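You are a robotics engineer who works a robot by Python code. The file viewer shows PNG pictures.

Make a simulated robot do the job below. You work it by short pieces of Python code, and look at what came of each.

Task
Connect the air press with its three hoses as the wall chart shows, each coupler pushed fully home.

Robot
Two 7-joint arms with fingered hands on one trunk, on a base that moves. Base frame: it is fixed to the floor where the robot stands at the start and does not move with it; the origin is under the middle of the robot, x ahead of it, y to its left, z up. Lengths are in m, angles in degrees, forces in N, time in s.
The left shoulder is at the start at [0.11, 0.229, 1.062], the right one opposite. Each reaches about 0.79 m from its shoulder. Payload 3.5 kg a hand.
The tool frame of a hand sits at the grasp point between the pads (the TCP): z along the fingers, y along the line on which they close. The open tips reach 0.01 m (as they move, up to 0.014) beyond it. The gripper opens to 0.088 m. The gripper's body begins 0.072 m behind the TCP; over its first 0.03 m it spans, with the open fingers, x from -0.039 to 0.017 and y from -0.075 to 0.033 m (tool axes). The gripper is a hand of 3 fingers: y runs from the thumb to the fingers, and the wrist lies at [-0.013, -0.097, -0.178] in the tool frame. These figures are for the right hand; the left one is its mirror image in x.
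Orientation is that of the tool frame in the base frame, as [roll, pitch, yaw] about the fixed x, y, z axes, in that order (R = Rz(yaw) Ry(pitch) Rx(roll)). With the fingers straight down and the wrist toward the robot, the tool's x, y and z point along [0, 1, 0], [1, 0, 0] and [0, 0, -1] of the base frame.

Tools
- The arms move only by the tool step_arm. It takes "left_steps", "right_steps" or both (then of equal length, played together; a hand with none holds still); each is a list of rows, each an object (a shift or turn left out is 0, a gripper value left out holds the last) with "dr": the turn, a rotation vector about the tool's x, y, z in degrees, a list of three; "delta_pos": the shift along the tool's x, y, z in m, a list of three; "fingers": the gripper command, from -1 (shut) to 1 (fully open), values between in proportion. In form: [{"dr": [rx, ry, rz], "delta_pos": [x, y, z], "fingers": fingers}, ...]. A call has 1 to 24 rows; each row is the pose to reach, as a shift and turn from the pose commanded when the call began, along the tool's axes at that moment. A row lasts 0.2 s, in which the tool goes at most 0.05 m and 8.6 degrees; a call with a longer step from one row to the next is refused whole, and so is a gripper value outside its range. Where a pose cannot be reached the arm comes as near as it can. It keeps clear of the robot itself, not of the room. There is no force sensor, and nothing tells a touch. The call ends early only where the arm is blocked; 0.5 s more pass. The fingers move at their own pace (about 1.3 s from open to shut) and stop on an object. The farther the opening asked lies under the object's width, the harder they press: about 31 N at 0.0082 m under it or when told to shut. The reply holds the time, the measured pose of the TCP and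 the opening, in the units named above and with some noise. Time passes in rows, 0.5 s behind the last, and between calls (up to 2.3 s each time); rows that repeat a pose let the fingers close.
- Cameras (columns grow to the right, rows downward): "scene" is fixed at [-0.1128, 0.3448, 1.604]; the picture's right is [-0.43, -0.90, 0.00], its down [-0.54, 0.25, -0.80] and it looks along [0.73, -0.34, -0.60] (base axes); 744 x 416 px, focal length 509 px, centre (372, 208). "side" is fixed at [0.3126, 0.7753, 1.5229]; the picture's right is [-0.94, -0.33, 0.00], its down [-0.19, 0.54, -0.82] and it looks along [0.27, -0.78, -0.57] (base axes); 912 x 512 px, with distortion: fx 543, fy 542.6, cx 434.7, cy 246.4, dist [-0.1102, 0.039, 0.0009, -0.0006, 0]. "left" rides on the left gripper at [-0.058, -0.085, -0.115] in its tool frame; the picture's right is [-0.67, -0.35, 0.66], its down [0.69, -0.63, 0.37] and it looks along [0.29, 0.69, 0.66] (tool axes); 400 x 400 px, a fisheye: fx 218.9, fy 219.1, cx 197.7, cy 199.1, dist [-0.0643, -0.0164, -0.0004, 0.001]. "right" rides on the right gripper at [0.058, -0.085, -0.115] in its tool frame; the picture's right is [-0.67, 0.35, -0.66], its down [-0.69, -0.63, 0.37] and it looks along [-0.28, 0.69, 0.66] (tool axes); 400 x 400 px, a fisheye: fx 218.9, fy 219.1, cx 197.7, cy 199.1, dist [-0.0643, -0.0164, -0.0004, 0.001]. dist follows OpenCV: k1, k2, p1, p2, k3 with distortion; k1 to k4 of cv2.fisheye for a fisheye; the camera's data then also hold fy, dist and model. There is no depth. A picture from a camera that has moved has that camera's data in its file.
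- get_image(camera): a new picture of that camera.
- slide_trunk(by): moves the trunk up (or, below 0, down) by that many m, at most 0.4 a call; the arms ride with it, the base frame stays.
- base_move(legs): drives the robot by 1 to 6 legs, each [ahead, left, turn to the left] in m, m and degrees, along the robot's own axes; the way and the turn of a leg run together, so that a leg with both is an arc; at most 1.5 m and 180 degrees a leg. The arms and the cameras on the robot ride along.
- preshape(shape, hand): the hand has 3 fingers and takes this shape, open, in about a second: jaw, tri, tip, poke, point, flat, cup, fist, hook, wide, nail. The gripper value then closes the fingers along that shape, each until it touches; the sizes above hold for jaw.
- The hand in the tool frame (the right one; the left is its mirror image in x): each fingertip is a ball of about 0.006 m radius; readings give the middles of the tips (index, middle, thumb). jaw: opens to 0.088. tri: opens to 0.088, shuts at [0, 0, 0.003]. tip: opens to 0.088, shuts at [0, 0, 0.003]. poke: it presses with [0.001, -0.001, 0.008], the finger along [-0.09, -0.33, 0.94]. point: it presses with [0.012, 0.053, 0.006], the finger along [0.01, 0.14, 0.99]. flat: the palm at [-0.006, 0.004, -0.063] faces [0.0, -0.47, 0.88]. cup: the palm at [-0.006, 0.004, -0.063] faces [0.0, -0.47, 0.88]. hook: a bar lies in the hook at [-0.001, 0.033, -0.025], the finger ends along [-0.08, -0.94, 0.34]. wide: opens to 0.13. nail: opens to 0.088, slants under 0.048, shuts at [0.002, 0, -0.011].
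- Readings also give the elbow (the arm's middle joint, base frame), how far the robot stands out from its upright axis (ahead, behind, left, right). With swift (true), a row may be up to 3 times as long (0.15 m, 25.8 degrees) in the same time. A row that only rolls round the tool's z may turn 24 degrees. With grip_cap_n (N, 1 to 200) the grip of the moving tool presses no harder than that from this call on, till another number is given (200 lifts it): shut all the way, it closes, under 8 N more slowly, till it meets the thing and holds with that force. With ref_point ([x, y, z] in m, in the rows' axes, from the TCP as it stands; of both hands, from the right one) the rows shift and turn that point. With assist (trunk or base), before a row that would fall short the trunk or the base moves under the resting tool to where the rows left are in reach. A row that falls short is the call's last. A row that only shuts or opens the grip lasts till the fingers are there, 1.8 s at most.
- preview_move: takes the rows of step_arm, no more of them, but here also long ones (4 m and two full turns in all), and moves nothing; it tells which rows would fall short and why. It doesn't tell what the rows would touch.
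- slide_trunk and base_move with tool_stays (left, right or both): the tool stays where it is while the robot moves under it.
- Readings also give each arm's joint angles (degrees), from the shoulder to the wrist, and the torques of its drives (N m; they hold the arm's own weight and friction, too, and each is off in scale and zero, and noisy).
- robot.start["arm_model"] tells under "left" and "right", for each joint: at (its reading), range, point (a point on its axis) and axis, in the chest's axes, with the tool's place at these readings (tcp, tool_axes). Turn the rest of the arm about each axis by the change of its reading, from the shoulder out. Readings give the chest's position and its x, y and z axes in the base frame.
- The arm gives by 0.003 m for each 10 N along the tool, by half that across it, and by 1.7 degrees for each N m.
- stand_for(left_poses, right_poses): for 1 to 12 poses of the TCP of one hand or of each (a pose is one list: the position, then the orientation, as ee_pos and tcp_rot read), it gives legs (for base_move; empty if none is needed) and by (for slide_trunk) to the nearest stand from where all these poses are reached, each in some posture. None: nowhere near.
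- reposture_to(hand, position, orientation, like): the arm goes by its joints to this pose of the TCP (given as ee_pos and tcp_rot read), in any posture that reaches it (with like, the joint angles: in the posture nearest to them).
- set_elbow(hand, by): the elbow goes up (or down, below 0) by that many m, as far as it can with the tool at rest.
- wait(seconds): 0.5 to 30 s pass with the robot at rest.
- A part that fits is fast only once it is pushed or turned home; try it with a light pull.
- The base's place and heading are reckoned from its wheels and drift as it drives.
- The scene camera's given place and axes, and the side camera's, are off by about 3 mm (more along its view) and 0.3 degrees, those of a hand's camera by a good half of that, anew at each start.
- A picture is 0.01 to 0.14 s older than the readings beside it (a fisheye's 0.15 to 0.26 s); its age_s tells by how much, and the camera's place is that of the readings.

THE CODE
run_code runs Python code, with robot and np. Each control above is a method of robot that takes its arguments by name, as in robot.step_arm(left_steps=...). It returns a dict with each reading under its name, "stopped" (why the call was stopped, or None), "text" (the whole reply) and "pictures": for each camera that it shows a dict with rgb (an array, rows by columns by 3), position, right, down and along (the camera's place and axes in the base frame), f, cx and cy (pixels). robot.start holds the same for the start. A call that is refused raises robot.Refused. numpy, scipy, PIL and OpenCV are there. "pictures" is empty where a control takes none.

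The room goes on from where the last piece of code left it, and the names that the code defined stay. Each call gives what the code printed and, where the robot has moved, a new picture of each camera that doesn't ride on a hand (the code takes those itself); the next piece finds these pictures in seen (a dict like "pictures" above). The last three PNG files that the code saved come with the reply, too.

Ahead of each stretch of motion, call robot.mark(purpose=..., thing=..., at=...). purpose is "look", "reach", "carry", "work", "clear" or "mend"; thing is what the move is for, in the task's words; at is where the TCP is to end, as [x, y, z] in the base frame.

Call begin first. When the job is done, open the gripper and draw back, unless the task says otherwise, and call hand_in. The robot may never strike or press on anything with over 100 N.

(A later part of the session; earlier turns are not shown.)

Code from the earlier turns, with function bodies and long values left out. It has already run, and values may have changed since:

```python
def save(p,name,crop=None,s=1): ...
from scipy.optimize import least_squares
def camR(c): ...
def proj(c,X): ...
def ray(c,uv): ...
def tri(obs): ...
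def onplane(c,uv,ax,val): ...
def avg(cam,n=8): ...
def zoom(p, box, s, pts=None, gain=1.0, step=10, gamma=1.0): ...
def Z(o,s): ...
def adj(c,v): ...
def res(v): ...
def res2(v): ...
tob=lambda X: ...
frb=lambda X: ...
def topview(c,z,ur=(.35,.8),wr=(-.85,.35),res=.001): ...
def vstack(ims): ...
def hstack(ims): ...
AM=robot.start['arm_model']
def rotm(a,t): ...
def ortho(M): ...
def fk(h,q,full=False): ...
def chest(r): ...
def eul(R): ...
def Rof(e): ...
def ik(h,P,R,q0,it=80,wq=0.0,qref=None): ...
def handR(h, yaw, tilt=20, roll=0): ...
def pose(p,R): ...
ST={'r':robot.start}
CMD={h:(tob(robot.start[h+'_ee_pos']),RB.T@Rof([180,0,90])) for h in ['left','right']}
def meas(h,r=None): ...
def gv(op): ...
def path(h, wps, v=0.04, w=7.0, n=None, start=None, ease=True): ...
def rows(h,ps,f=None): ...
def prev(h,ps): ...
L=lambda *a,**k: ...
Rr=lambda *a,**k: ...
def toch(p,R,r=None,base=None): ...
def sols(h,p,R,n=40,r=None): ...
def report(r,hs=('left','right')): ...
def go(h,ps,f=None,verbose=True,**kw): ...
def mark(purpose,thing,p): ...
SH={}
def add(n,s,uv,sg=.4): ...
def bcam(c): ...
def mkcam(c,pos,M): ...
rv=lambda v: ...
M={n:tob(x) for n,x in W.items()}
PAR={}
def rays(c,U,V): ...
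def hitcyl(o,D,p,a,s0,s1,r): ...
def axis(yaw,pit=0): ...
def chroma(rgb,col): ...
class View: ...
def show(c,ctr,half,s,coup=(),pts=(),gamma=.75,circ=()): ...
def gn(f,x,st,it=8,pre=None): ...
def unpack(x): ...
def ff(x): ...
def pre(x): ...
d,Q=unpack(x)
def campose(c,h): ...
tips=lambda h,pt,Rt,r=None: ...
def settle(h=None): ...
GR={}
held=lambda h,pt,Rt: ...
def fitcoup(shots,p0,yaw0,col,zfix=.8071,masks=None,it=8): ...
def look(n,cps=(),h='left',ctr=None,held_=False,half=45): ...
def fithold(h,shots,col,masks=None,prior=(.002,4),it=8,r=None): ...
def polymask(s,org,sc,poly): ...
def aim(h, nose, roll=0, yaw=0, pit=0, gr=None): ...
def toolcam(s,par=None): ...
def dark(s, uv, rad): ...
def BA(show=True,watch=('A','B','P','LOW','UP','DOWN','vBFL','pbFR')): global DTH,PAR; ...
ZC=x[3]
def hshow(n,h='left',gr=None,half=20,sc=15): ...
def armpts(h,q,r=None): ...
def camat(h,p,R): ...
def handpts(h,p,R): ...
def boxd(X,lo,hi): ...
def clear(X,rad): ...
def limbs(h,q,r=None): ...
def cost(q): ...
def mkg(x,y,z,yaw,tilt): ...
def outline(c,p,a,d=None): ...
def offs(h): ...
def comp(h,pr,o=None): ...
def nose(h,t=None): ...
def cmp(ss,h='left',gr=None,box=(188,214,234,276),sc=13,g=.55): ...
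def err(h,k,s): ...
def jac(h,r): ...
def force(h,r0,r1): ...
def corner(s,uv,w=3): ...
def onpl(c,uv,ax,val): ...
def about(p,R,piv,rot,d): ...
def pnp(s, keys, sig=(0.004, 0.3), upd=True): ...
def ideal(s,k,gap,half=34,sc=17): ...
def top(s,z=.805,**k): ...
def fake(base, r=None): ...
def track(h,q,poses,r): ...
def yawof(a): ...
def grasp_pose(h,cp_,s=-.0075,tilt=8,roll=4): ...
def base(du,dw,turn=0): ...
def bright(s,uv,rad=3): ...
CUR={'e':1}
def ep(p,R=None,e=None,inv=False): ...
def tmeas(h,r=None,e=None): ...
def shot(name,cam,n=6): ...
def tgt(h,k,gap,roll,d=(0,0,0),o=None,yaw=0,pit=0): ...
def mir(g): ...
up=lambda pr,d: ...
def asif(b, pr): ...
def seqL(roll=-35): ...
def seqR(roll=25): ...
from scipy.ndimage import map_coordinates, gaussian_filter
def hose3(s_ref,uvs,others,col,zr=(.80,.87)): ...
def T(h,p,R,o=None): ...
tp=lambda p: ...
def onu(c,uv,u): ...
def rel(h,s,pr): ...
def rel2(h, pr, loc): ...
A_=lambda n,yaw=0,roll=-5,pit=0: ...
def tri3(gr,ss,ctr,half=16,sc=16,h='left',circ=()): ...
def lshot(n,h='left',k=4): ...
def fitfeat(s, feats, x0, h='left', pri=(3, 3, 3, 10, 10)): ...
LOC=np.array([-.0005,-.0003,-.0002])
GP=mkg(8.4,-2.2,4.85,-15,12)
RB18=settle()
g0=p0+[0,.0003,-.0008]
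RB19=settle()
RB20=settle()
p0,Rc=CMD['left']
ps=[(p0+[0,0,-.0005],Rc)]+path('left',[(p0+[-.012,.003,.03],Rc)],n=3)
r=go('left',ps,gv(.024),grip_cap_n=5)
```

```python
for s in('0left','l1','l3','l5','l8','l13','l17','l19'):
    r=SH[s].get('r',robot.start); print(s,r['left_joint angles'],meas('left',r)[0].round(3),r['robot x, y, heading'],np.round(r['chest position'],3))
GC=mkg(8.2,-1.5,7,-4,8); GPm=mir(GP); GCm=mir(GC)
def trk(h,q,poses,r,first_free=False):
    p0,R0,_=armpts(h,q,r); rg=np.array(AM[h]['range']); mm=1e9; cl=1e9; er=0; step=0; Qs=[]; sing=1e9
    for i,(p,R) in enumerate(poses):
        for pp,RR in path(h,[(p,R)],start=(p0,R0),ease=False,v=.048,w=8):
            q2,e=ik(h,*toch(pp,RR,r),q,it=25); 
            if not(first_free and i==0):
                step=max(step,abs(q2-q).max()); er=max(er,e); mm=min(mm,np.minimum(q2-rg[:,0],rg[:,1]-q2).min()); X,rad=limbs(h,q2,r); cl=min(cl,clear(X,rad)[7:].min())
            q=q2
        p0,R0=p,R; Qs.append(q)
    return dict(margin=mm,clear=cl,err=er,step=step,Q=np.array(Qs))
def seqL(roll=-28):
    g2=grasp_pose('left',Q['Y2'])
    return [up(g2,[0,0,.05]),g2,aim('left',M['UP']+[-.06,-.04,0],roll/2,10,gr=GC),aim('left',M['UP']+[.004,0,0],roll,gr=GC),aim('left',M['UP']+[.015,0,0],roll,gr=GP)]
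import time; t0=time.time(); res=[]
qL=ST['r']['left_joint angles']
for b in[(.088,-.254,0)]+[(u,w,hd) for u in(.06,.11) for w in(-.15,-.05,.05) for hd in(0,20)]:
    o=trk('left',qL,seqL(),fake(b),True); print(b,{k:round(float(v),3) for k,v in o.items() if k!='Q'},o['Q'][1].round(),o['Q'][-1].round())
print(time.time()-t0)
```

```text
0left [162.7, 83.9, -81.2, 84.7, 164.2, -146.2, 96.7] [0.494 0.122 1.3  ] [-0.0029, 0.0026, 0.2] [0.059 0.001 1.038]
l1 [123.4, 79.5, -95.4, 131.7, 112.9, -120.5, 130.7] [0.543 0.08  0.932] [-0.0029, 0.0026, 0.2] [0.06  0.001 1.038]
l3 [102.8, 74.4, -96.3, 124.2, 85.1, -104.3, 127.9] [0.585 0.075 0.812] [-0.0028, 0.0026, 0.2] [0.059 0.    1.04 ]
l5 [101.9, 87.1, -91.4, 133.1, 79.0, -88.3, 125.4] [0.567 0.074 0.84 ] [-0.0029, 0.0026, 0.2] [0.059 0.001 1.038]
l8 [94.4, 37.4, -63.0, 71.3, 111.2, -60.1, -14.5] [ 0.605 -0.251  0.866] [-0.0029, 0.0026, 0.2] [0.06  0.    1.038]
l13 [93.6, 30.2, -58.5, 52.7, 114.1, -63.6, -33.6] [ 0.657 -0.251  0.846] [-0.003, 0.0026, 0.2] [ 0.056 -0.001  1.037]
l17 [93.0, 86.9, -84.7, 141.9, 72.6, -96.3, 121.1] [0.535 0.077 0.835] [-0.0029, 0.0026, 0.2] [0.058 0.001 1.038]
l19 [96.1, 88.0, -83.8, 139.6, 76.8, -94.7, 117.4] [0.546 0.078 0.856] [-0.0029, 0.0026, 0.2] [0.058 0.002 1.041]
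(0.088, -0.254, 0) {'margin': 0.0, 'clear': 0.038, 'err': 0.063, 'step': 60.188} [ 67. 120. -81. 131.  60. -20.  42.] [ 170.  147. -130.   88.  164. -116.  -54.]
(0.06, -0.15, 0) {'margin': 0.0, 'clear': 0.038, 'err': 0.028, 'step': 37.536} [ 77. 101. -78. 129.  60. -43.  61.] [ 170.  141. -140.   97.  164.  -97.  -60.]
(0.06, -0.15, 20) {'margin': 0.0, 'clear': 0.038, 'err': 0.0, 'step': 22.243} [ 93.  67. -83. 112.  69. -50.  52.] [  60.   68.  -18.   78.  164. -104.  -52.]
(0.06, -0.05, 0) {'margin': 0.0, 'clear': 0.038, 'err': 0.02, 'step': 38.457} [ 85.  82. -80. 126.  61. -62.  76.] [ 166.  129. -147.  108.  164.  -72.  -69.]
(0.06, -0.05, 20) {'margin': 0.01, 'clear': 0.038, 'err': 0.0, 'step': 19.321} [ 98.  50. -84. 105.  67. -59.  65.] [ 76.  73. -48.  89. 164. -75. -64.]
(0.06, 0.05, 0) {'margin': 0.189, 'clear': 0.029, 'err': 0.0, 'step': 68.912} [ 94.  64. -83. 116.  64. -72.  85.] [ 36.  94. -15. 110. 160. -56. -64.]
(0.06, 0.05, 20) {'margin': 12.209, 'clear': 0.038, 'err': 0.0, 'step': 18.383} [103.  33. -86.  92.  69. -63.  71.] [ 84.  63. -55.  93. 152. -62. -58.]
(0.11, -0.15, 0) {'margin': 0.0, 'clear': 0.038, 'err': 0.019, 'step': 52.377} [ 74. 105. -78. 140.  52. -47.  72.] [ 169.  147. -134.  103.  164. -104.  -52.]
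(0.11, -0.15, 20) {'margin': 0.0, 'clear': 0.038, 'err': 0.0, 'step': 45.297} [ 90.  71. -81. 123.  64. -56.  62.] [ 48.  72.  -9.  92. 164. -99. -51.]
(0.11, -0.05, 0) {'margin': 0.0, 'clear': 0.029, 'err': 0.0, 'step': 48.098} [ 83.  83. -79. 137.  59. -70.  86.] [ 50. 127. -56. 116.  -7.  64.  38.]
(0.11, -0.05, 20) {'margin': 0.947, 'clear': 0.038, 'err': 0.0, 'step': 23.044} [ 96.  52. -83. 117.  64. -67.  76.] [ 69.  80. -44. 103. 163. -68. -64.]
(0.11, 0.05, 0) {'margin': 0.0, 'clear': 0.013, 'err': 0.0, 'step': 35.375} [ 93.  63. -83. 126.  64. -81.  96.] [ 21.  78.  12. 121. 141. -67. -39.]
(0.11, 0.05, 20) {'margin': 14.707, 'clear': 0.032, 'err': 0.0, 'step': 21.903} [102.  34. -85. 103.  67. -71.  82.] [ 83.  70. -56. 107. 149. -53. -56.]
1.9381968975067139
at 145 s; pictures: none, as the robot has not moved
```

```python
def seqA():
    g1=grasp_pose('right',Q['R1']); g2=grasp_pose('right',Q['R2'])
    return [up(g1,[0,0,.045]),g1,up(g1,[-.005,0,.03]),aim('right',np.array([.62,-.38,.89]),4,-45,gr=GCm),aim('right',M['A']+[-.04,0,.03],4,-5,gr=GCm),aim('right',M['A']+[.004,0,0],4,gr=GCm),aim('right',M['A']+[.015,0,0],4,gr=GPm)]
rng=np.random.default_rng(0); rg=np.array(AM['right']['range']); sq=seqA(); r0=ST['r']; out=[]
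for i in range(150):
    q,e=ik('right',*toch(*sq[0],r0),rng.uniform(rg[:,0],rg[:,1]),it=60)
    if e>1e-3: continue
    X,rad=limbs('right',q,r0); el=armpts('right',q,r0)[2][3]
    if clear(X,rad)[7:].min()<.02: continue
    o=trk('right',q,sq[1:],r0); out.append((o['margin']-o['err']*1000,q,el,o))
out.sort(key=lambda x:-x[0])
for m,q,el,o in out[:14]: print(q.round(),el.round(2),{k:round(float(v),3) for k,v in o.items() if k!='Q'},o['Q'][-1].round())
print('from start'); o=trk('right',r0['right_joint angles'],sq,r0); print(o)
```

```text
[ 131.   49. -120.  107.   74.  -56.  103.] [ 0.33 -0.68  1.19] {'margin': 20.741, 'clear': 0.027, 'err': 0.0, 'step': 18.484} [110.  -2. -74.  35. 143. -75. -58.]
[ 132.   48. -121.  107.   74.  -54.  103.] [ 0.33 -0.67  1.19] {'margin': 20.297, 'clear': 0.031, 'err': 0.0, 'step': 20.061} [110.  -2. -75.  35. 144. -75. -58.]
[  67.   31.  -32.  106.   67. -121.   78.] [ 0.32 -0.68  0.88] {'margin': 11.332, 'clear': 0.027, 'err': 0.0, 'step': 12.835} [ 98. -12. -29.  35. 101. -95. -48.]
[  65.   27.  -28.  106.   64. -124.   75.] [ 0.32 -0.66  0.87] {'margin': 10.456, 'clear': 0.042, 'err': 0.0, 'step': 12.82} [ 97. -13. -26.  35.  98. -97. -48.]
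[  65.   26.  -28.  106.   64. -124.   75.] [ 0.32 -0.66  0.87] {'margin': 10.419, 'clear': 0.042, 'err': 0.0, 'step': 12.819} [ 97. -13. -26.  35.  98. -97. -48.]
[  61.   18.  -20.  106.   58. -128.   68.] [ 0.32 -0.62  0.84] {'margin': 8.604, 'clear': 0.048, 'err': 0.0, 'step': 12.786} [ 96. -14. -20.  35.  93. -99. -48.]
[ 144.   38. -139.  107. -129.   37.  -88.] [ 0.34 -0.61  1.23] {'margin': 7.769, 'clear': 0.048, 'err': 0.0, 'step': 12.878} [ 130.   -8. -138.   35. -137.  -67.  -84.]
[  59.   10.  -14.  106.   52. -130.   61.] [ 0.32 -0.59  0.83] {'margin': 7.006, 'clear': 0.045, 'err': 0.0, 'step': 12.756} [  96.  -16.  -15.   35.   88. -101.  -48.]
[  58.    6.  -10.  106.   48. -131.   57.] [ 0.32 -0.57  0.82] {'margin': 6.1, 'clear': 0.042, 'err': 0.0, 'step': 12.74} [  96.  -17.  -12.   35.   86. -102.  -48.]
[  58.    6.  -10.  106.   48. -131.   57.] [ 0.32 -0.57  0.82] {'margin': 5.915, 'clear': 0.041, 'err': 0.0, 'step': 12.737} [  96.  -17.  -11.   35.   85. -103.  -48.]
[  58.    2.   -7.  106.   44. -131.   53.] [ 0.32 -0.55  0.82] {'margin': 4.632, 'clear': 0.039, 'err': 0.0, 'step': 12.722} [  95.  -18.   -8.   34.   83. -104.  -48.]
[ 144.   39. -138.  107.   70.  -39.  111.] [ 0.34 -0.62  1.23] {'margin': 3.249, 'clear': 0.048, 'err': 0.0, 'step': 12.914} [ 131.  -10. -144.   35.   14.   69.   56.]
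[  57.   -0.   -5.  106.   41. -130.   50.] [ 0.32 -0.54  0.81] {'margin': 2.937, 'clear': 0.038, 'err': 0.0, 'step': 12.711} [  95.  -19.   -6.   34.   81. -104.  -48.]
[ 148.   33. -145.  106. -129.   32.  -80.] [ 0.34 -0.59  1.25] {'margin': 2.798, 'clear': 0.048, 'err': 0.0, 'step': 12.889} [ 129.   -7. -131.   35. -145.  -66.  -82.]
from start
{'margin': np.float64(0.0), 'clear': np.float64(-0.015260487478965412), 'err': np.float64(0.2673413029068725), 'step': np.float64(84.83605878966793), 'Q': array([[ 113.5086,   53.8068,  -96.7727,  107.5425, -145.3131,   72.9385, -123.5429],
       [ 108.7085,   51.3143,  -98.541 ,  106.2625, -151.2633,   71.0455, -119.0246],
       [ 112.0939,   53.6013,  -97.6261,  108.5492, -147.7799,   72.6657, -121.3612],
       [ 117.6898,   42.2459,  -89.959 ,  103.3989, -112.3271,   46.3358, -167.6508],
       [ 147.3565,   24.4358, -124.5867,   89.9092,  -76.2886,   -2.8434, -172.    ],
       [ 139.9194,   24.998 , -124.0019,   82.2019,  -76.55  ,   -3.7648, -172.    ],
       [ 132.0968,  -10.5464, -147.    ,   34.7553, -124.2347,  -69.5477,  -87.0725]])}
at 145 s; pictures: none, as the robot has not moved
```

```python
def seqRall(rd=8):
    g2=grasp_pose('right',Q['R2'])
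    return seqA()+[aim('right',M['A']+[-.02,0,.06],4,gr=GPm),up(g2,[0,0,.08]),g2,up(g2,[0,0,.04]),aim('right',np.array([.58,-.2,.98]),4,-35,gr=GCm),aim('right',M['DOWN']+[-.04,0,.01],rd,gr=GCm),aim('right',M['DOWN']+[.015,0,0],rd,gr=GPm)]
sq=seqRall()
def bestR(b,n=30):
    rf=fake(b); out=[]; seen=[]
    for i in range(n):
        q0=np.array([rng.uniform(60,150),rng.uniform(30,120),rng.uniform(-140,-30),110,rng.uniform(50,110),rng.uniform(-120,-40),rng.uniform(70,140)])
        q,e=ik('right',*toch(*sq[0],rf),q0,it=40)
        if e>1e-3 or any(abs(q-s).max()<12 for s in seen): continue
        seen.append(q); o=trk('right',q,sq[1:],rf); out.append((min(o['margin'],15)-o['err']*1000-max(0,.03-o['clear'])*1000-max(0,o['step']-25)*.3,q,armpts('right',q,rf)[2][3],o))
    return max(out,key=lambda x:x[0]) if out else None
t0=time.time()
for b in[(u,w,hd) for u in(.05,.10) for w in(-.05,0,.05) for hd in(15,25,35)]:
    oL=trk('left',qL,seqL(-25),fake(b),True); x=bestR(b,10)
    print(b,'L m%.0f c%.3f s%.0f'%(oL['margin'],oL['clear'],oL['step']),'| R',None if x is None else('m%.0f c%.3f e%.3f s%.0f'%tuple(x[3][k] for k in('margin','clear','err','step')),x[1].round(),x[2].round(2)))
print(time.time()-t0)
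```

```text
(0.05, -0.05, 15) L m0 c0.038 s24 | R ('m16 c0.048 e0.000 s19', array([ 92.,  93., -86.,  98.,  81., -50.,  53.]), array([ 0.24, -0.57,  1.1 ]))
(0.05, -0.05, 25) L m0 c0.038 s19 | R ('m17 c0.048 e0.000 s15', array([ 44., 110., -46., 103.,  83., -43.,  52.]), array([ 0.24, -0.56,  1.12]))
(0.05, -0.05, 35) L m5 c0.038 s16 | R ('m8 c0.048 e0.000 s19', array([ 72., 126., -87., 107.,  82., -30.,  48.]), array([ 0.26, -0.52,  1.16]))
(0.05, 0, 15) L m1 c0.038 s26 | R ('m24 c0.048 e0.000 s13', array([ 52.,  86., -32.,  88.,  85., -63.,  37.]), array([ 0.22, -0.54,  1.02]))
(0.05, 0, 25) L m8 c0.038 s21 | R ('m9 c0.048 e0.000 s12', array([ 79., 111., -84.,  95.,  91., -36.,  35.]), array([ 0.24, -0.51,  1.12]))
(0.05, 0, 35) L m11 c0.038 s17 | R ('m4 c0.048 e0.000 s31', array([ 52., 126., -76.,  97., 106., -18.,  20.]), array([ 0.27, -0.46,  1.17]))
(0.05, 0.05, 15) L m10 c0.038 s27 | R ('m22 c0.048 e0.000 s12', array([ 46.,  79., -18.,  77.,  87., -68.,  24.]), array([ 0.23, -0.48,  0.99]))
(0.05, 0.05, 25) L m15 c0.038 s22 | R ('m5 c0.048 e0.000 s12', array([ 71., 110., -78.,  84., 107., -33.,  15.]), array([ 0.25, -0.46,  1.12]))
(0.05, 0.05, 35) L m17 c0.038 s19 | R ('m0 c-0.001 e0.000 s22', array([  40.,   44.,   71.,   85.,   57., -122.,   -0.]), array([ 0.39, -0.33,  0.85]))
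(0.1, -0.05, 15) L m1 c0.038 s38 | R ('m13 c0.048 e0.000 s13', array([ 34.,  89., -16., 107.,  80., -69.,  52.]), array([ 0.23, -0.59,  1.02]))
(0.1, -0.05, 25) L m0 c0.038 s23 | R ('m7 c0.048 e0.000 s26', array([ 57., 120., -65., 113.,  76., -35.,  57.]), array([ 0.26, -0.55,  1.16]))
(0.1, -0.05, 35) L m6 c0.038 s18 | R ('m0 c0.048 e0.000 s16', array([  96.,  136., -106.,  115.,   78.,  -37.,   45.]), array([ 0.25, -0.53,  1.14]))
(0.1, 0, 15) L m0 c0.033 s32 | R ('m16 c0.048 e0.000 s11', array([ 46.,  99., -38.,  99.,  86., -51.,  41.]), array([ 0.23, -0.54,  1.08]))
(0.1, 0, 25) L m9 c0.038 s25 | R ('m9 c0.048 e0.000 s19', array([ 69., 120., -79., 105.,  87., -30.,  38.]), array([ 0.25, -0.51,  1.15]))
(0.1, 0, 35) L m13 c0.038 s20 | R ('m0 c0.048 e0.000 s16', array([  92.,  135., -106.,  105.,   92.,  -29.,   26.]), array([ 0.25, -0.48,  1.14]))
(0.1, 0.05, 15) L m12 c0.030 s32 | R ('m17 c0.048 e0.000 s11', array([ 50., 100., -44.,  89.,  95., -45.,  26.]), array([ 0.23, -0.49,  1.08]))
(0.1, 0.05, 25) L m18 c0.038 s26 | R ('m5 c0.048 e0.000 s20', array([ 64., 119., -78.,  94., 107., -26.,  14.]), array([ 0.26, -0.46,  1.14]))
(0.1, 0.05, 35) L m20 c0.038 s22 | R ('m0 c0.048 e0.004 s11', array([  79.,  131., -102.,   94.,  122.,  -21.,   -5.]), array([ 0.27, -0.42,  1.16]))
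26.328953981399536
at 145 s; pictures: none, as the robot has not moved
```

```python
hstack([show(toolcam('s57')[0],Q['Y2'][0],22,14,[Q['Y2']]),show(toolcam('l57')[0],Q['Y2'][0],40,8,[Q['Y2']])]).save('a.png')
S2=(.06,.05,17)
gp=grasp_pose('left',Q['Y2'],s=-.008); hv=up(gp,[0,0,.045])
o=trk('left',ST['r']['left_joint angles'],[(np.array([.628,-.09,.885]),handR('left',18,10,-4)),hv],ST['r']); print(o)
q=o['Q'][-1]
for k in np.linspace(0,1,11)[1:]:
    b=np.array([.088,-.254,0])*(1-k)+np.array(S2)*k; rf=fake(b); q,e=ik('left',*toch(*hv,rf),q); X,rad=limbs('left',q,rf); print(q.round(),'%.3f %.3f'%(e,clear(X,rad)[5:].min()),armpts('left',q,rf)[2][3].round(2))
print(trk('left',q,seqL(-25),fake(S2)))
o=trk('right',ST['r']['right_joint angles'],seqRall(),fake(S2)); print(o); print(armpts('right',ST['r']['right_joint angles'],fake(S2))[0])
```

```text
origin (357, 355) scale 14
origin (312, 301) scale 8
{'margin': np.float64(12.130446313562317), 'clear': np.float64(0.03458726813700112), 'err': np.float64(1.5297127740630644e-05), 'step': np.float64(17.260266096007467), 'Q': array([[ 79.2591, 119.8466, -74.6754, 128.9453, 126.8869, -34.1892, -28.2601],
       [ 66.0318, 125.5364, -72.526 , 131.8696,  83.9448, -22.8193,  24.3661]])}
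[ 68. 118. -68. 133.  77. -32.  38.] 0.000 0.042 [0.37 0.23 1.15]
[ 70. 108. -65. 132.  75. -43.  47.] 0.000 0.042 [0.4  0.26 1.12]
[ 73.  99. -62. 131.  75. -53.  54.] 0.000 0.042 [0.42 0.28 1.09]
[ 76.  89. -62. 129.  75. -61.  59.] 0.000 0.042 [0.44 0.3  1.07]
[ 80.  79. -63. 126.  75. -68.  63.] 0.000 0.042 [0.46 0.31 1.05]
[ 84.  70. -64. 121.  75. -73.  66.] 0.000 0.042 [0.48 0.31 1.04]
[ 87.  61. -65. 117.  75. -77.  68.] 0.000 0.042 [0.49 0.32 1.03]
[ 90.  53. -67. 111.  74. -79.  69.] 0.000 0.042 [0.5  0.32 1.02]
[ 93.  44. -68. 104.  74. -80.  69.] 0.000 0.042 [0.5  0.32 1.02]
[ 95.  36. -69.  97.  74. -80.  68.] 0.000 0.042 [0.49 0.32 1.02]
{'margin': np.float64(21.13180473746459), 'clear': np.float64(0.038191241243414234), 'err': np.float64(3.69876765368808e-06), 'step': np.float64(23.40788324666211), 'Q': array([[ 95.6594,  36.5416, -68.3402,  97.178 ,  74.3391, -80.0452,  67.8021],
       [ 90.5792,  34.6989, -70.5736,  95.8587,  66.803 , -75.9737,  67.6399],
       [ 89.134 ,  68.0032, -54.985 , 119.9496, 110.774 , -57.1435,   6.0574],
       [ 75.011 ,  66.6854, -42.9857, 100.783 , 140.1318, -60.9996, -36.5342],
       [ 75.8616,  63.0607, -41.6057,  95.8625, 142.8682, -69.2045, -46.5973]])}
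{'margin': np.float64(0.0), 'clear': np.float64(0.047798602754809905), 'err': np.float64(0.297056217973071), 'step': np.float64(87.97268988625521), 'Q': array([[ 125.4578,   95.3093, -136.2828,   83.2421,  -90.7082,   26.6478, -172.    ],
       [ 116.8975,   91.5327, -135.5184,   80.5383,  -84.5738,   18.2198, -171.404 ],
       [ 120.7248,   95.7768, -132.8644,   83.3917,  -90.7265,   25.1585, -172.    ],
       [ 141.9892,   92.7083, -147.    ,  114.7598, -110.7639,   14.1026, -172.    ],
       [ 138.4837,   67.4354, -145.3419,   94.0807, -163.9584,  -51.2887,  -95.6148],
       [ 126.5222,   59.9211, -138.6588,   77.5718, -159.1014,  -61.7736,  -97.9278],
       [ 123.8915,   57.4472, -135.9198,   71.917 , -160.4572,  -68.6241, -103.7853],
       [ 136.1835,   64.5041, -139.9999,   83.5163, -163.5626,  -68.3348,  -98.6022],
       [ 145.574 ,  105.4874, -147.    ,   91.9802, -102.6543,   37.2772, -172.    ],
       [ 128.3472,   97.7289, -147.    ,   89.63  , -100.0675,   17.5372, -158.1389],
       [ 136.9923,  102.0346, -147.    ,   90.5462,  -97.5774,   27.3552, -169.1419],
       [ 164.9299,   80.9321, -147.    ,  129.3491,  -94.7378,   22.4533, -172.    ],
       [ 150.4269,   56.0279, -112.5208,  108.7061,  -91.2942,   18.7868, -172.    ],
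       [ 154.4853,   21.0967, -144.9315,   66.5474, -126.3926,  -67.1893,  -84.0273]])}
[ 0.4593 -0.0044  1.2426]
at 145 s; pictures: a.png
```

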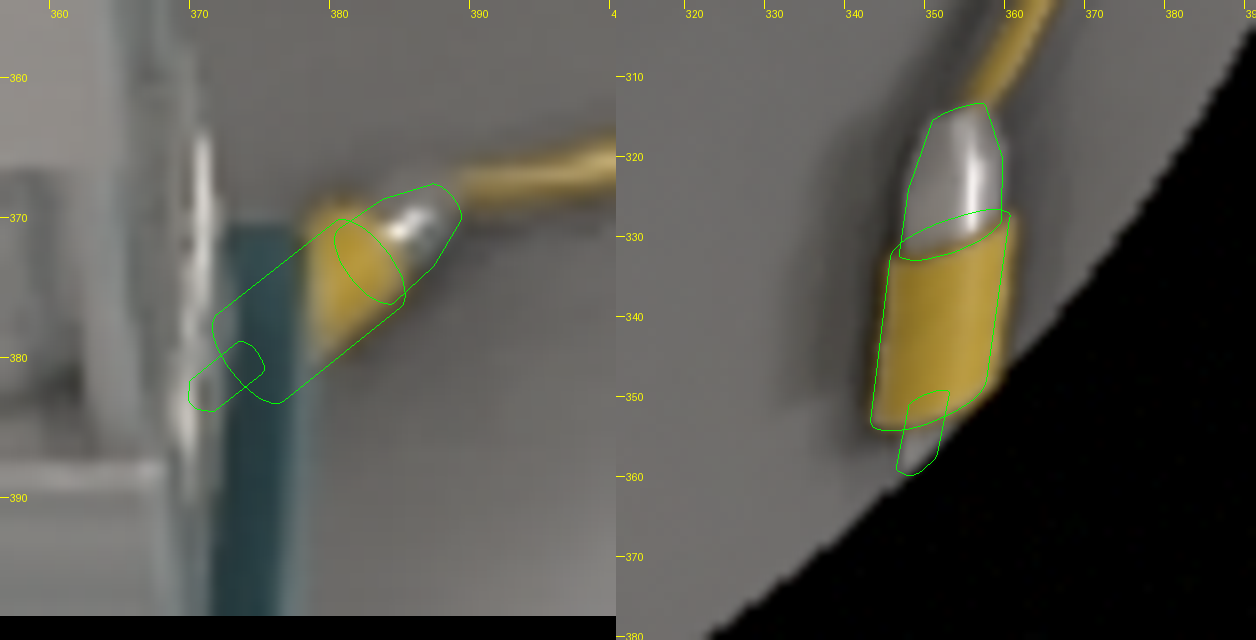

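```python
q=np.array(ST['r']['right_joint angles']); pr=armpts('right',q,ST['r'])[:2]
for k in np.linspace(0,1,6)[1:]:
    b=np.array([.088,-.254,0])*(1-k)+np.array(S2)*k; rf=fake(b); q,e=ik('right',*toch(*pr,rf),q); print(q.round(),'%.3f'%e,armpts('right',q,rf)[2][3].round(2))
qstay=q; rf=fake(S2)
x=bestR(S2,25); print(x[1].round(),x[2],x[3])
for q0 in(qstay,np.array(ST['r']['right_joint angles'])):
    print('joint line')
    for k in np.linspace(0,1,11):
        qq=q0*(1-k)+x[1]*k; p,R,pts=armpts('right',qq,rf); X,rad=limbs('right',qq,rf); print(p.round(2),pts[3].round(2),'%.3f'%clear(X,rad).min())
```

```text
[ 164.   66.  -88.   97. -111.  123. -154.] 0.000 [ 0.2  -0.61  1.3 ]
[ 166.   77.  -93.   99. -115.  124. -163.] 0.000 [ 0.19 -0.58  1.28]
[ 170.   87. -101.   99. -119.  126. -172.] 0.003 [ 0.18 -0.55  1.25]
[ 170.   97. -103.  102. -125.  124. -172.] 0.042 [ 0.18 -0.51  1.21]
[ 170.  105. -104.  103. -131.  122. -172.] 0.086 [ 0.18 -0.46  1.18]
[ 53.  95. -43.  82.  96. -50.  24.] [ 0.2283 -0.4848  1.0603] {'margin': np.float64(17.079422613777183), 'clear': np.float64(0.04780876688594521), 'err': np.float64(1.934407775000846e-05), 'step': np.float64(10.87366061713435), 'Q': array([[  49.7867,   91.6448,  -44.8565,   80.5955,   90.3406,  -43.9057,   24.1853],
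       [  50.8654,   95.0068,  -43.8219,   82.6259,   94.0504,  -46.7125,   24.1187],
       [  54.6302,   92.6556,  -34.1074,   95.8925,  130.6688,  -63.2563,  -24.3229],
       [  68.8403,   69.8583,  -39.6773,   94.2323,  137.6616,  -85.1658,  -36.264 ],
       [  72.6488,   60.2946,  -42.2276,   77.5995,  139.185 ,  -92.6082,  -45.7368],
       [  75.0584,   56.8139,  -42.3661,   71.873 ,  141.0911, -100.1397,  -55.2386],
       [  76.7905,   64.964 ,  -41.0649,   83.5394,  146.9206, -101.2429,  -46.5746],
       [  46.0511,  106.0709,  -39.5855,   90.8412,  101.1472,  -46.7137,   25.2343],
       [  41.3931,   99.8565,  -43.3816,   90.1174,   88.0377,  -37.2891,   29.4642],
       [  43.668 ,  103.4222,  -41.8271,   91.0047,   94.8436,  -41.4441,   27.1554],
       [  75.2488,   82.6926,  -32.8667,  116.4054,  123.9433,  -79.1821,   11.7416],
       [ 104.4588,   32.0652,  -45.3715,   85.7092,  124.458 ,  -87.7943,    2.5496],
       [ 105.695 ,   25.0729,  -43.3749,   66.7356,  129.0813,  -95.8071,  -19.1814]])}
joint line
[ 0.49 -0.38  1.21] [ 0.18 -0.46  1.18] 0.213
[ 0.52 -0.33  1.19] [ 0.19 -0.46  1.18] 0.180
[ 0.54 -0.27  1.2 ] [ 0.2  -0.46  1.17] 0.155
[ 0.57 -0.24  1.22] [ 0.22 -0.46  1.17] 0.134
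[ 0.61 -0.24  1.25] [ 0.23 -0.46  1.16] 0.107
[ 0.65 -0.28  1.27] [ 0.23 -0.47  1.14] 0.070
[ 0.7  -0.36  1.25] [ 0.24 -0.47  1.13] 0.029
[ 0.73 -0.44  1.18] [ 0.24 -0.47  1.11] -0.003
[ 0.72 -0.51  1.08] [ 0.24 -0.48  1.1 ] -0.011
[ 0.68 -0.55  0.96] [ 0.24 -0.48  1.08] 0.007
[ 0.62 -0.54  0.86] [ 0.23 -0.48  1.06] -0.018
joint line
[ 0.46 -0.    1.24] [ 0.29 -0.27  1.32] 0.228
[0.47 0.02 1.22] [ 0.33 -0.3   1.28] 0.186
[0.49 0.04 1.23] [ 0.35 -0.33  1.25] 0.168
[0.53 0.03 1.26] [ 0.36 -0.36  1.21] 0.169
[ 0.59 -0.01  1.29] [ 0.36 -0.38  1.17] 0.109
[ 0.68 -0.1   1.29] [ 0.35 -0.41  1.13] 0.067
[ 0.75 -0.21  1.24] [ 0.34 -0.43  1.1 ] 0.000
[ 0.78 -0.33  1.15] [ 0.31 -0.45  1.08] -0.046
[ 0.77 -0.44  1.04] [ 0.28 -0.47  1.07] -0.049
[ 0.71 -0.51  0.94] [ 0.26 -0.48  1.06] -0.005
[ 0.62 -0.54  0.86] [ 0.23 -0.48  1.06] -0.018
at 145 s; pictures: none, as the robot has not moved
```

```python
def base(du,dw,turn=0,**kw):
    x,y,hd=ST['r']['robot x, y, heading']; d=rv([0,0,-np.radians(hd)])@frb([du,dw,0])
    if turn: t=np.radians(turn); d=rv([0,0,-t/2])@d*(t/2)/np.sin(t/2)
    o={h:offs(h) for h in CMD}; m0={h:meas(h) for h in CMD}
    r=robot.base_move(legs=[[float(d[0]),float(d[1]),float(turn)]],**kw); ST['r']=r
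    for h in CMD:
        p,R=meas(h); D=R@m0[h][1].T; CMD[h]=(p-D@o[h][0],D@CMD[h][1])
    print('base',r['stopped'],r['t'],r['robot x, y, heading'],tob(list(r['robot x, y, heading'][:2])+[0])); return r
mark('reach','second yellow hose coupler',gp[0])
hv=up(gp,[0,0,.05])
ps=path('left',[rel2('left',(np.array([.628,-.09,.887]),handR('left',18,10,-4)),LOC),rel2('left',hv,LOC)],v=.035,w=8); print(len(ps))
r=go('left',ps,gv(.022))
b0=tob(list(ST['r']['robot x, y, heading'][:2])+[0])
r=base(S2[0]-b0[0],S2[1]-b0[1],S2[2],tool_stays='left'); print(r['text'])
```

```text
10
left t 147.2 tcp [ 0.642  -0.0287  0.8606] err mm [-2.2  0.6  2.8] rot err [ 0.   0.1 -0.3] open 0.0239 
  q [67.8, 126.2, -73.6, 131.9, 87.9, -23.4, 20.6] elbow [0.349 0.193 1.173] tq [2.51, 6.4, 5.02, -1.51, -0.02, 0.41, 0.0] 
  tips [[-0.0043, 0.0167, 0.0032], [0.0089, 0.017, 0.0032], [-0.0002, -0.0187, 0.0017]]
base None 153.8 [0.0413, 0.0687, 17.2] [0.0629 0.0497 0.    ]
t: 153.8
left_ee_pos: [0.6106, 0.1991, 0.8622]
left_tcp_rot: [176.2, -7.9, 68.5]
left_opening: 0.024
left_shape: jaw
left_fingertips: [[-0.0043, 0.0167, 0.0032], [0.0089, 0.017, 0.0032], [-0.0002, -0.0187, 0.0017]]
left_joint angles: [95.8, 36.8, -68.8, 98.1, 74.6, -80.3, 68.6]
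left_joint torques: [12.47, 3.62, 6.77, 0.49, -0.37, 0.17, 0.06]
left_elbow: [0.353, 0.4718, 1.0258]
right_ee_pos: [0.4374, 0.159, 1.2413]
right_tcp_rot: [-179.9, 0.0, 107.0]
right_opening: 0.0875
right_shape: jaw
right_fingertips: [[0.0049, 0.0497, 0.0012], [-0.0091, 0.0503, 0.0029], [0.0005, -0.0498, 0.0018]]
right_joint angles: [163.8, 54.2, -83.5, 93.3, -109.2, 121.2, -146.9]
right_joint torques: [7.86, 2.96, 2.29, -3.64, -0.42, -0.23, 0.1]
right_elbow: [0.3714, -0.1497, 1.3232]
trunk travel left (down, up): [-0.128, 0.326]
robot x, y, heading: [0.0413, 0.0687, 17.2]
stands out: [0.627, 0.262, 0.35, 0.365]
chest position: [0.096, 0.087, 1.0407]
chest axes: [[0.9188, 0.2778, -0.2804], [-0.2895, 0.9572, -0.0004], [0.2683, 0.0815, 0.9599]]
at 154 s; pictures: scene, side
```

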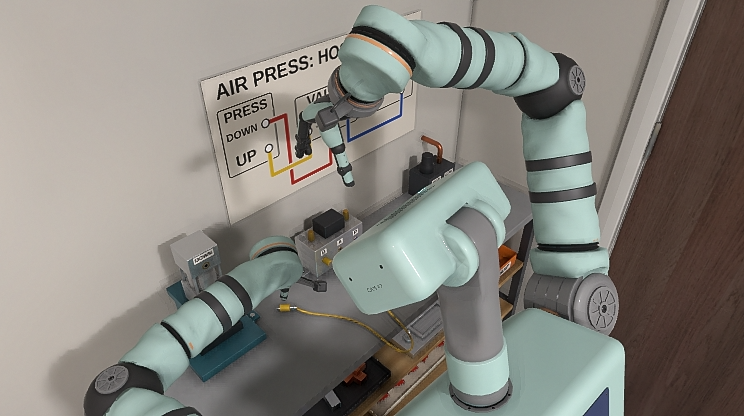

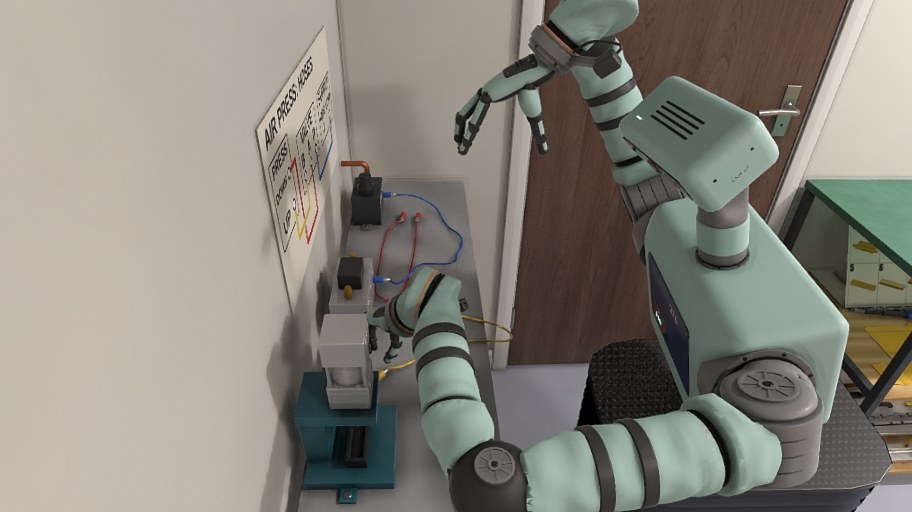

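```python
CUR['e']=2; PAR['ep2']=np.zeros(6)
shot('l58','left'); shot('r58','right'); shot('c58','scene'); shot('s58','side')
keys=['A','lA1','lA2','lA3','lA4','lB1','lB2','lB3','lB4']
c,(pt,Rt)=toolcam('l58')
zoom(SH['l58'],(130,20,330,360),3,pts=proj(c,[M[k] for k in keys+['vbolt','vTFL','vBFL','boltR','pbFR']]+[Q['Y2'][0]])-.5,gamma=.7,step=20).save('a.png')
c=toolcam('r58')[0]
zoom(SH['r58'],(20,60,260,330),4,pts=proj(c,[M[k] for k in ['A','UP','DOWN','vbolt','vTFL','vBFL','boltR','boltL','pbFR','pbFL','HIGH','pTFR','pTFL']]+[Q['Y2'][0]])-.5,gamma=.7,step=20).save('b.png')
```

```text
at 154 s; pictures: a.png, b.png
```

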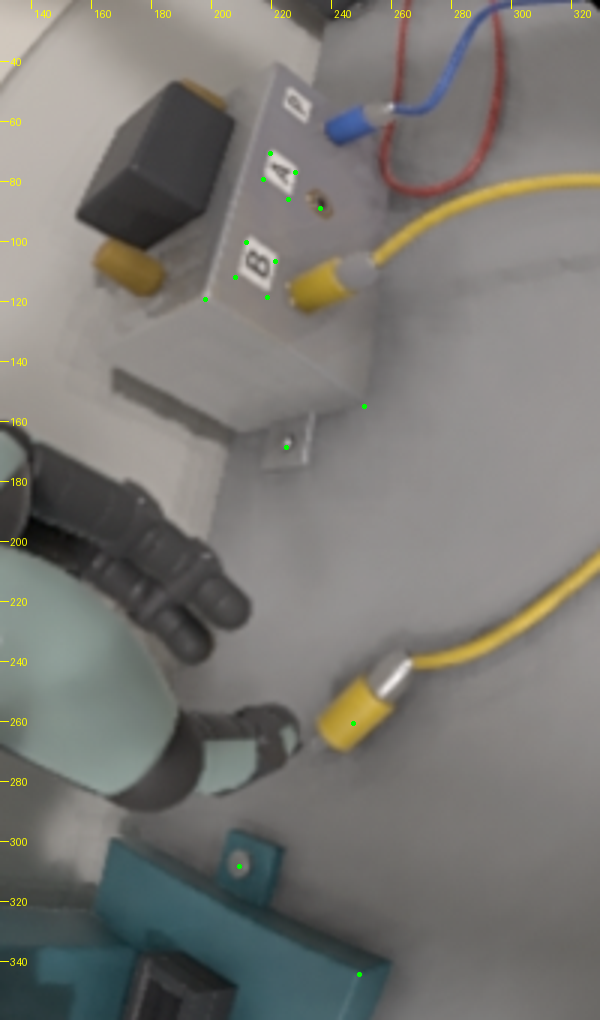

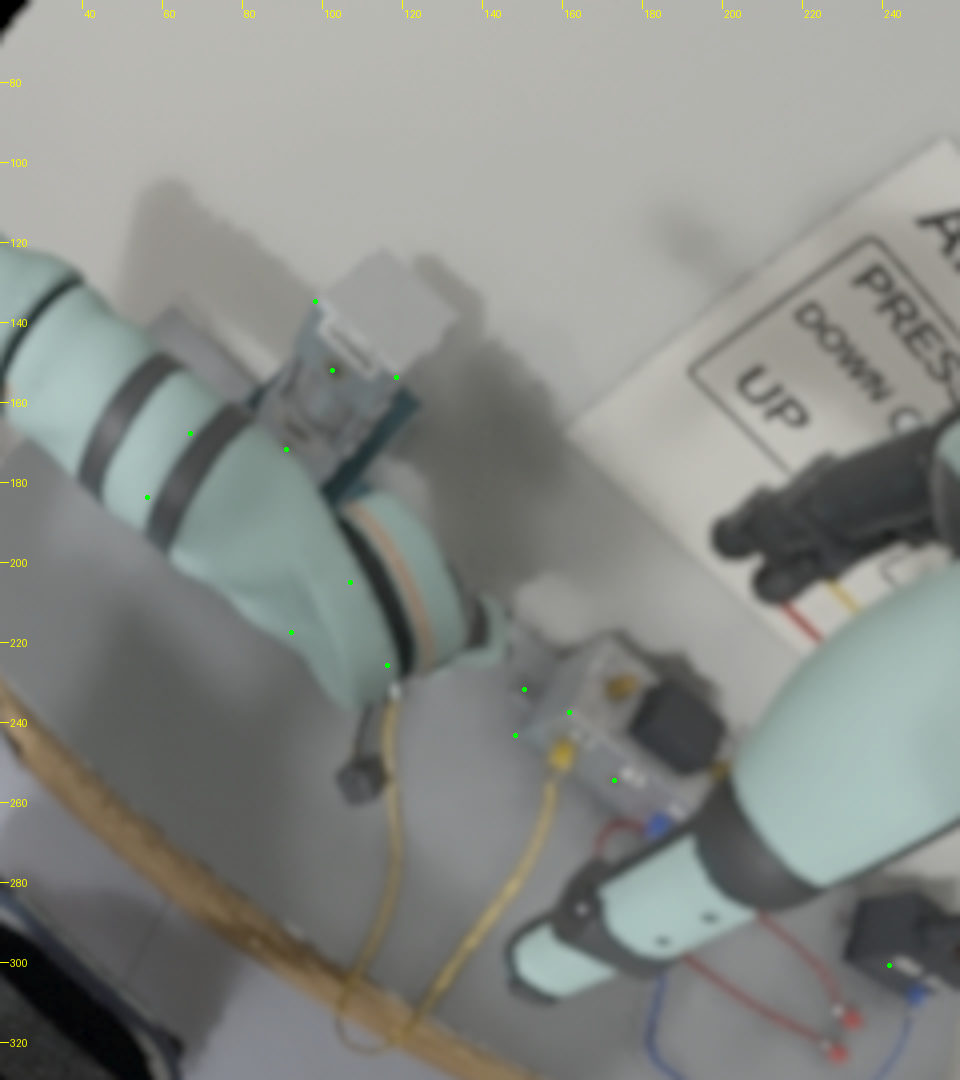

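```python
def pnp2(s,obs,sig=.004):
    def f(v):
        c=toolcam(s,{**PAR,'shot'+s:v})[0]
        return np.concatenate([(proj(c,M[k])[0]-o)/g for k,(o,g) in obs.items()]+[v[:3]/sig,v[3:]/np.radians([.1,.1,.25])])
    so=least_squares(f,np.zeros(6),loss='soft_l1',x_scale=.001); PAR['shot'+s]=so.x
    c=toolcam(s)[0]; print('pnp',s,(so.x[:3]*1000).round(1),np.degrees(so.x[3:]).round(2),'cost',round(so.cost,1),{k:(proj(c,M[k])[0]-o).round(1).tolist() for k,(o,g) in obs.items()})
def auto(s,ports,corners,sh=None,rad=4):
    c=toolcam(s)[0]
    if sh is None: sh=np.mean([dark(s,proj(c,M[k])[0],6)-proj(c,M[k])[0] for k in ports],0)
    o={k:(dark(s,proj(c,M[k])[0]+sh,rad),.25) for k in ports}
    for k in corners:
        q0=proj(c,M[k])[0]+sh; q=corner(s,q0)
        if np.linalg.norm(q-q0)>1e-3 and np.linalg.norm(q-q0)<2.5: o[k]=(q,.4)
    return o
o=auto('l58',['A'],keys[1:]); c=toolcam('l58')[0]
o['boltR']=(bright('l58',proj(c,M['boltR'])[0],6),.7); o['vbolt']=(bright('l58',proj(c,M['vbolt'])[0]-[0,1.5],3),.8)
pnp2('l58',o)
y2=fitcoup(['l58'],Q['Y2'][0],47,'yellow',zfix=ZC); print(Q['Y2'])
c,(pt,Rt)=toolcam('l58'); LOC=pt-meas('left')[0]; print(LOC,offs('left')[0])
hstack([show(c,y2[0],30,10,[y2]),ideal('l58','B',0,30,10),ideal('l58','P',0,30,10)]).save('a.png')
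hstack([show(toolcam(s)[0],(M['UP']+M['DOWN'])/2,35,10,pts=[M['UP'],M['DOWN']]) for s in('c58','s58')]).save('b.png')
```

```text
pnp l58 [ 0.7  2.  -0.4] [-0.02  0.    0.01] cost 1.9 {'A': [-0.1, 0.0], 'lA1': [0.1, -0.1], 'lA2': [0.5, -0.1], 'lA3': [-0.1, -0.2], 'lB1': [-0.2, 0.0], 'lB4': [-0.1, 0.4], 'boltR': [0.4, -0.1], 'vbolt': [-0.0, -0.2]}
fit [ 0.6465 -0.0237 48.6472] [0.     0.     0.1728]
(array([ 0.6464, -0.0222,  0.8079]), array([0.6765, 0.7365, 0.    ]))
[ 0.0007  0.002  -0.0004] [-0.0022  0.0006  0.0028]
origin (218, 227) scale 10
origin (213, 84) scale 10
origin (220, 30) scale 10
origin (175, 248) scale 10
origin (334, 332) scale 10
at 154 s; pictures: a.png, b.png
```

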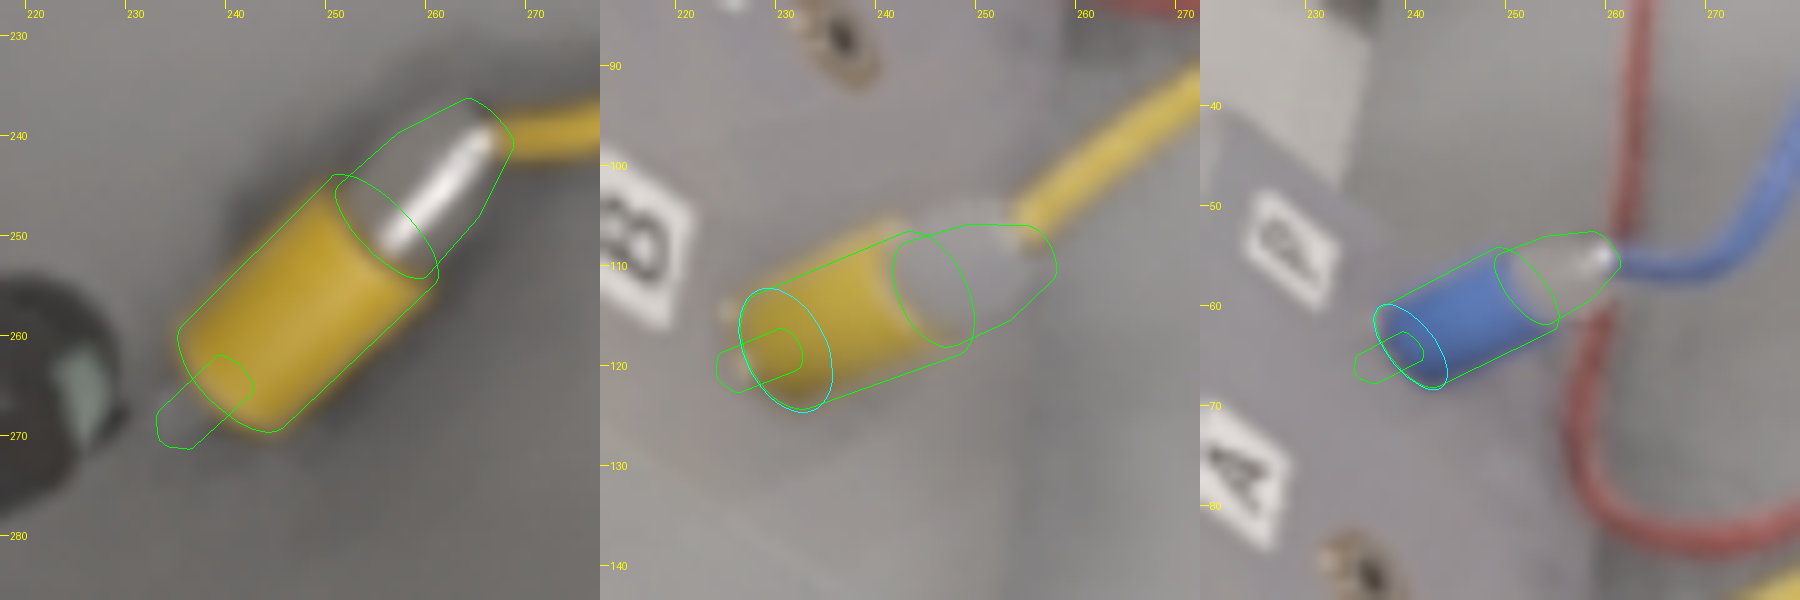

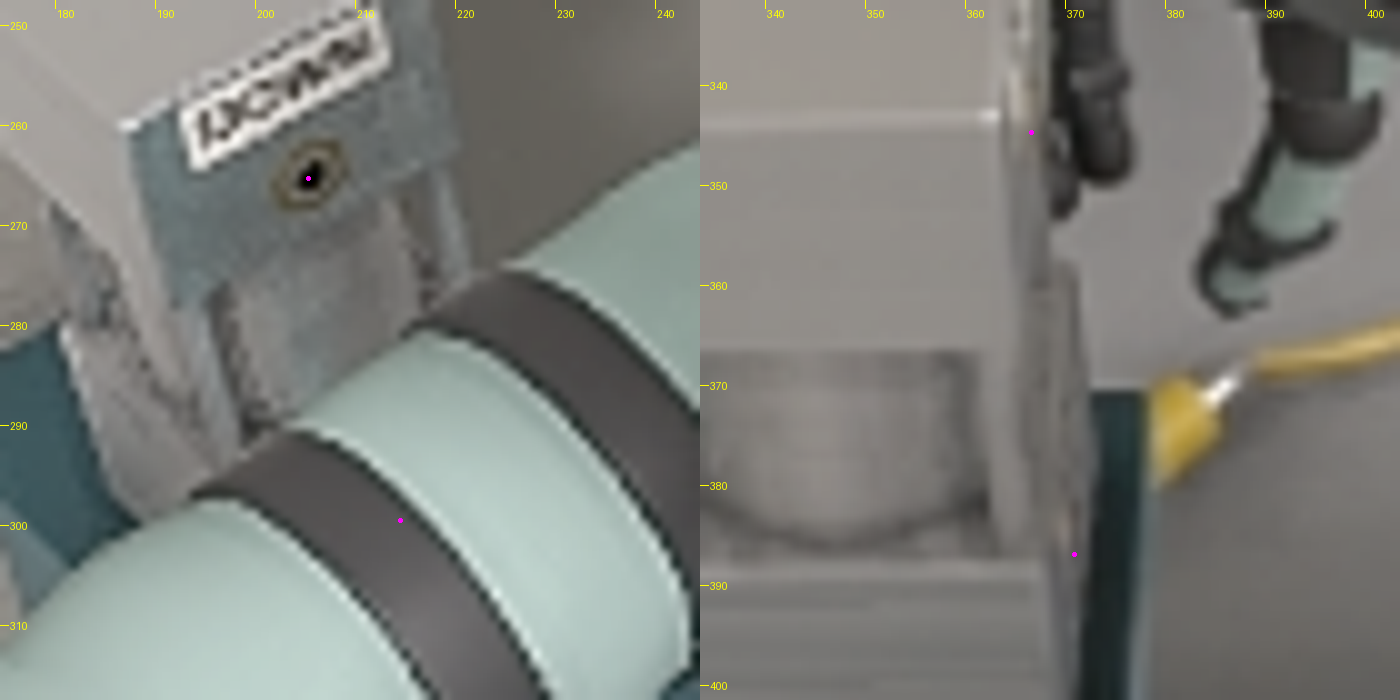

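```python
def edges(s,k,col):
    c=toolcam(s)[0]; ch=gaussian_filter(chroma(SH[s]['rgb'],col),.3); ds=np.arange(-.008,.03,.0001)
    pf=np.mean([map_coordinates(ch,(proj(c,M[k]+np.outer(ds,[-1,0,0])+[0,0,dz])-.5).T[::-1],order=1) for dz in(-.002,0,.002,.004)],0)
    top_=np.median(pf[(ds>.006)&(ds<.014)]); bg=np.median(pf[ds<-.005]); on=ds[pf>(top_+bg)/2]; return (on[[0,-1]]*1000).round(1)
print('P',edges('s58','P','blue'),'LOW',edges('s58','LOW','blue'),'B',edges('s57','B','yellow'))
Q['Y2']=y2; gp=grasp_pose('left',y2,s=-.008); gp[0][2]=.8107
g=rel2('left',gp,LOC); print(g[0])
r=go('left',path('left',[g],v=.014),gv(.022)); settle(); print(meas('left')[0]+LOC-gp[0])
shot('l59','left',4); PAR['shotl59']=np.r_[LOC,0,0,0]; c,(pt,Rt)=toolcam('l59'); print('in tool',Rt.T@(y2[0]-pt)*1000)
show(c,pt,45,9,[y2],list(tips('left',pt,Rt))).save('a.png')
```

```text
P [ 1.2 20.5] LOW [ 2.  21.5] B [ 0.7 19.4]
[ 0.6433 -0.0329  0.8082]
left t 155.5 tcp [ 0.6399 -0.0325  0.8108] err mm [-3.4  0.3  2.6] rot err [ 0.1  0.3 -0.4] open 0.024 
  q [90.6, 34.3, -71.0, 96.7, 66.5, -77.6, 70.5] elbow [0.491 0.311 0.994] tq [12.18, 2.89, 5.8, 0.37, -0.05, 0.21, -0.01] 
  tips [[-0.0043, 0.0167, 0.0032], [0.0089, 0.017, 0.0032], [-0.0002, -0.0187, 0.0017]]
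[-0.0013 -0.0006  0.0014]
in tool [ 8.6251 -0.4978  5.3949]
origin (163, 198) scale 9
at 156 s; pictures: scene, side, a.png
```

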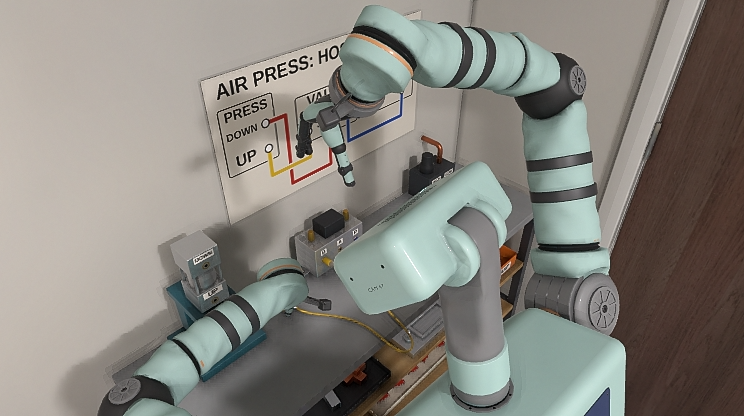

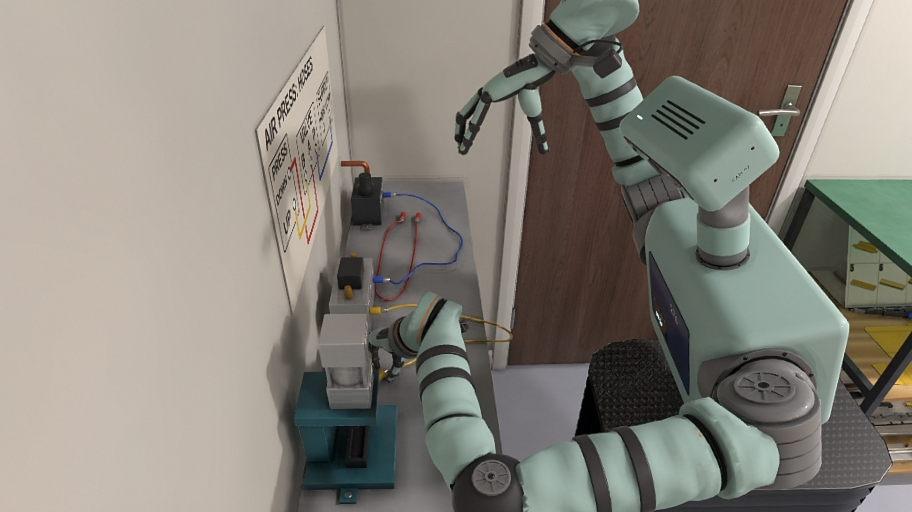

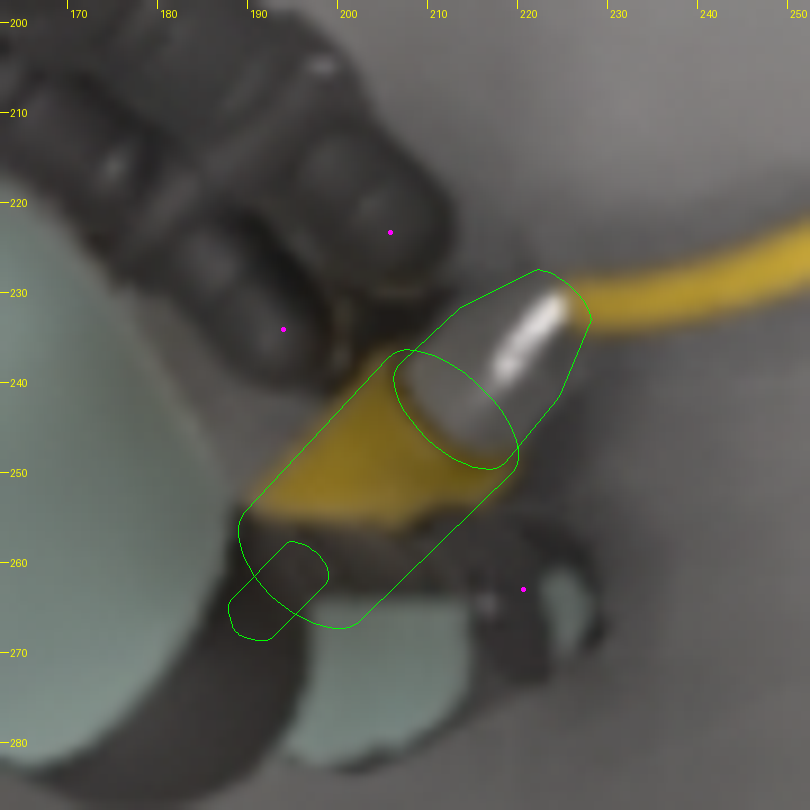

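```python
p0,Rc=CMD['left']; g0=p0+[0,0,-.0004]
r=go('left',[(g0,Rc)]*4,-1,grip_cap_n=5)
mark('carry','yellow hose coupler to press UP',aim('left',M['UP']+[-.02,0,0],-25,gr=GC)[0])
r=go('left',[(g0+[0,0,dz],Rc) for dz in(.003,.009,.016)],-1)
shot('l60','left',3); PAR['shotl60']=np.r_[LOC,0,0,0]
GR['left']=mkg(8.5,-1.5,6.5,-3,8); cmp(['l36','l60']).save('a.png')
```

```text
left t 157.3 tcp [ 0.6409 -0.0334  0.8116] err mm [-2.4 -0.6  3.8] rot err [ 0.1  0.3 -0.3] open 0.0085 
  q [90.7, 34.2, -71.0, 96.4, 66.6, -77.5, 70.3] elbow [0.492 0.314 0.992] tq [11.48, 3.26, 5.42, 0.29, -0.25, 0.18, 0.05] 
  tips [[-0.0051, 0.0105, 0.0024], [0.0089, 0.011, 0.0032], [0.0018, -0.0108, 0.0029]]
left t 158.9 tcp [ 0.6391 -0.0314  0.8258] err mm [-4.2  1.5  2. ] rot err [ 0.   0.4 -0.4] open 0.008 
  q [91.9, 35.0, -70.2, 97.6, 68.7, -79.0, 70.7] elbow [0.493 0.317 1.003] tq [12.74, 3.44, 6.51, 0.75, -0.3, 0.17, 0.02] 
  tips [[-0.0051, 0.0105, 0.0024], [0.0089, 0.011, 0.0032], [0.0018, -0.0108, 0.0029]]
at 159 s; pictures: scene, side, a.png
```

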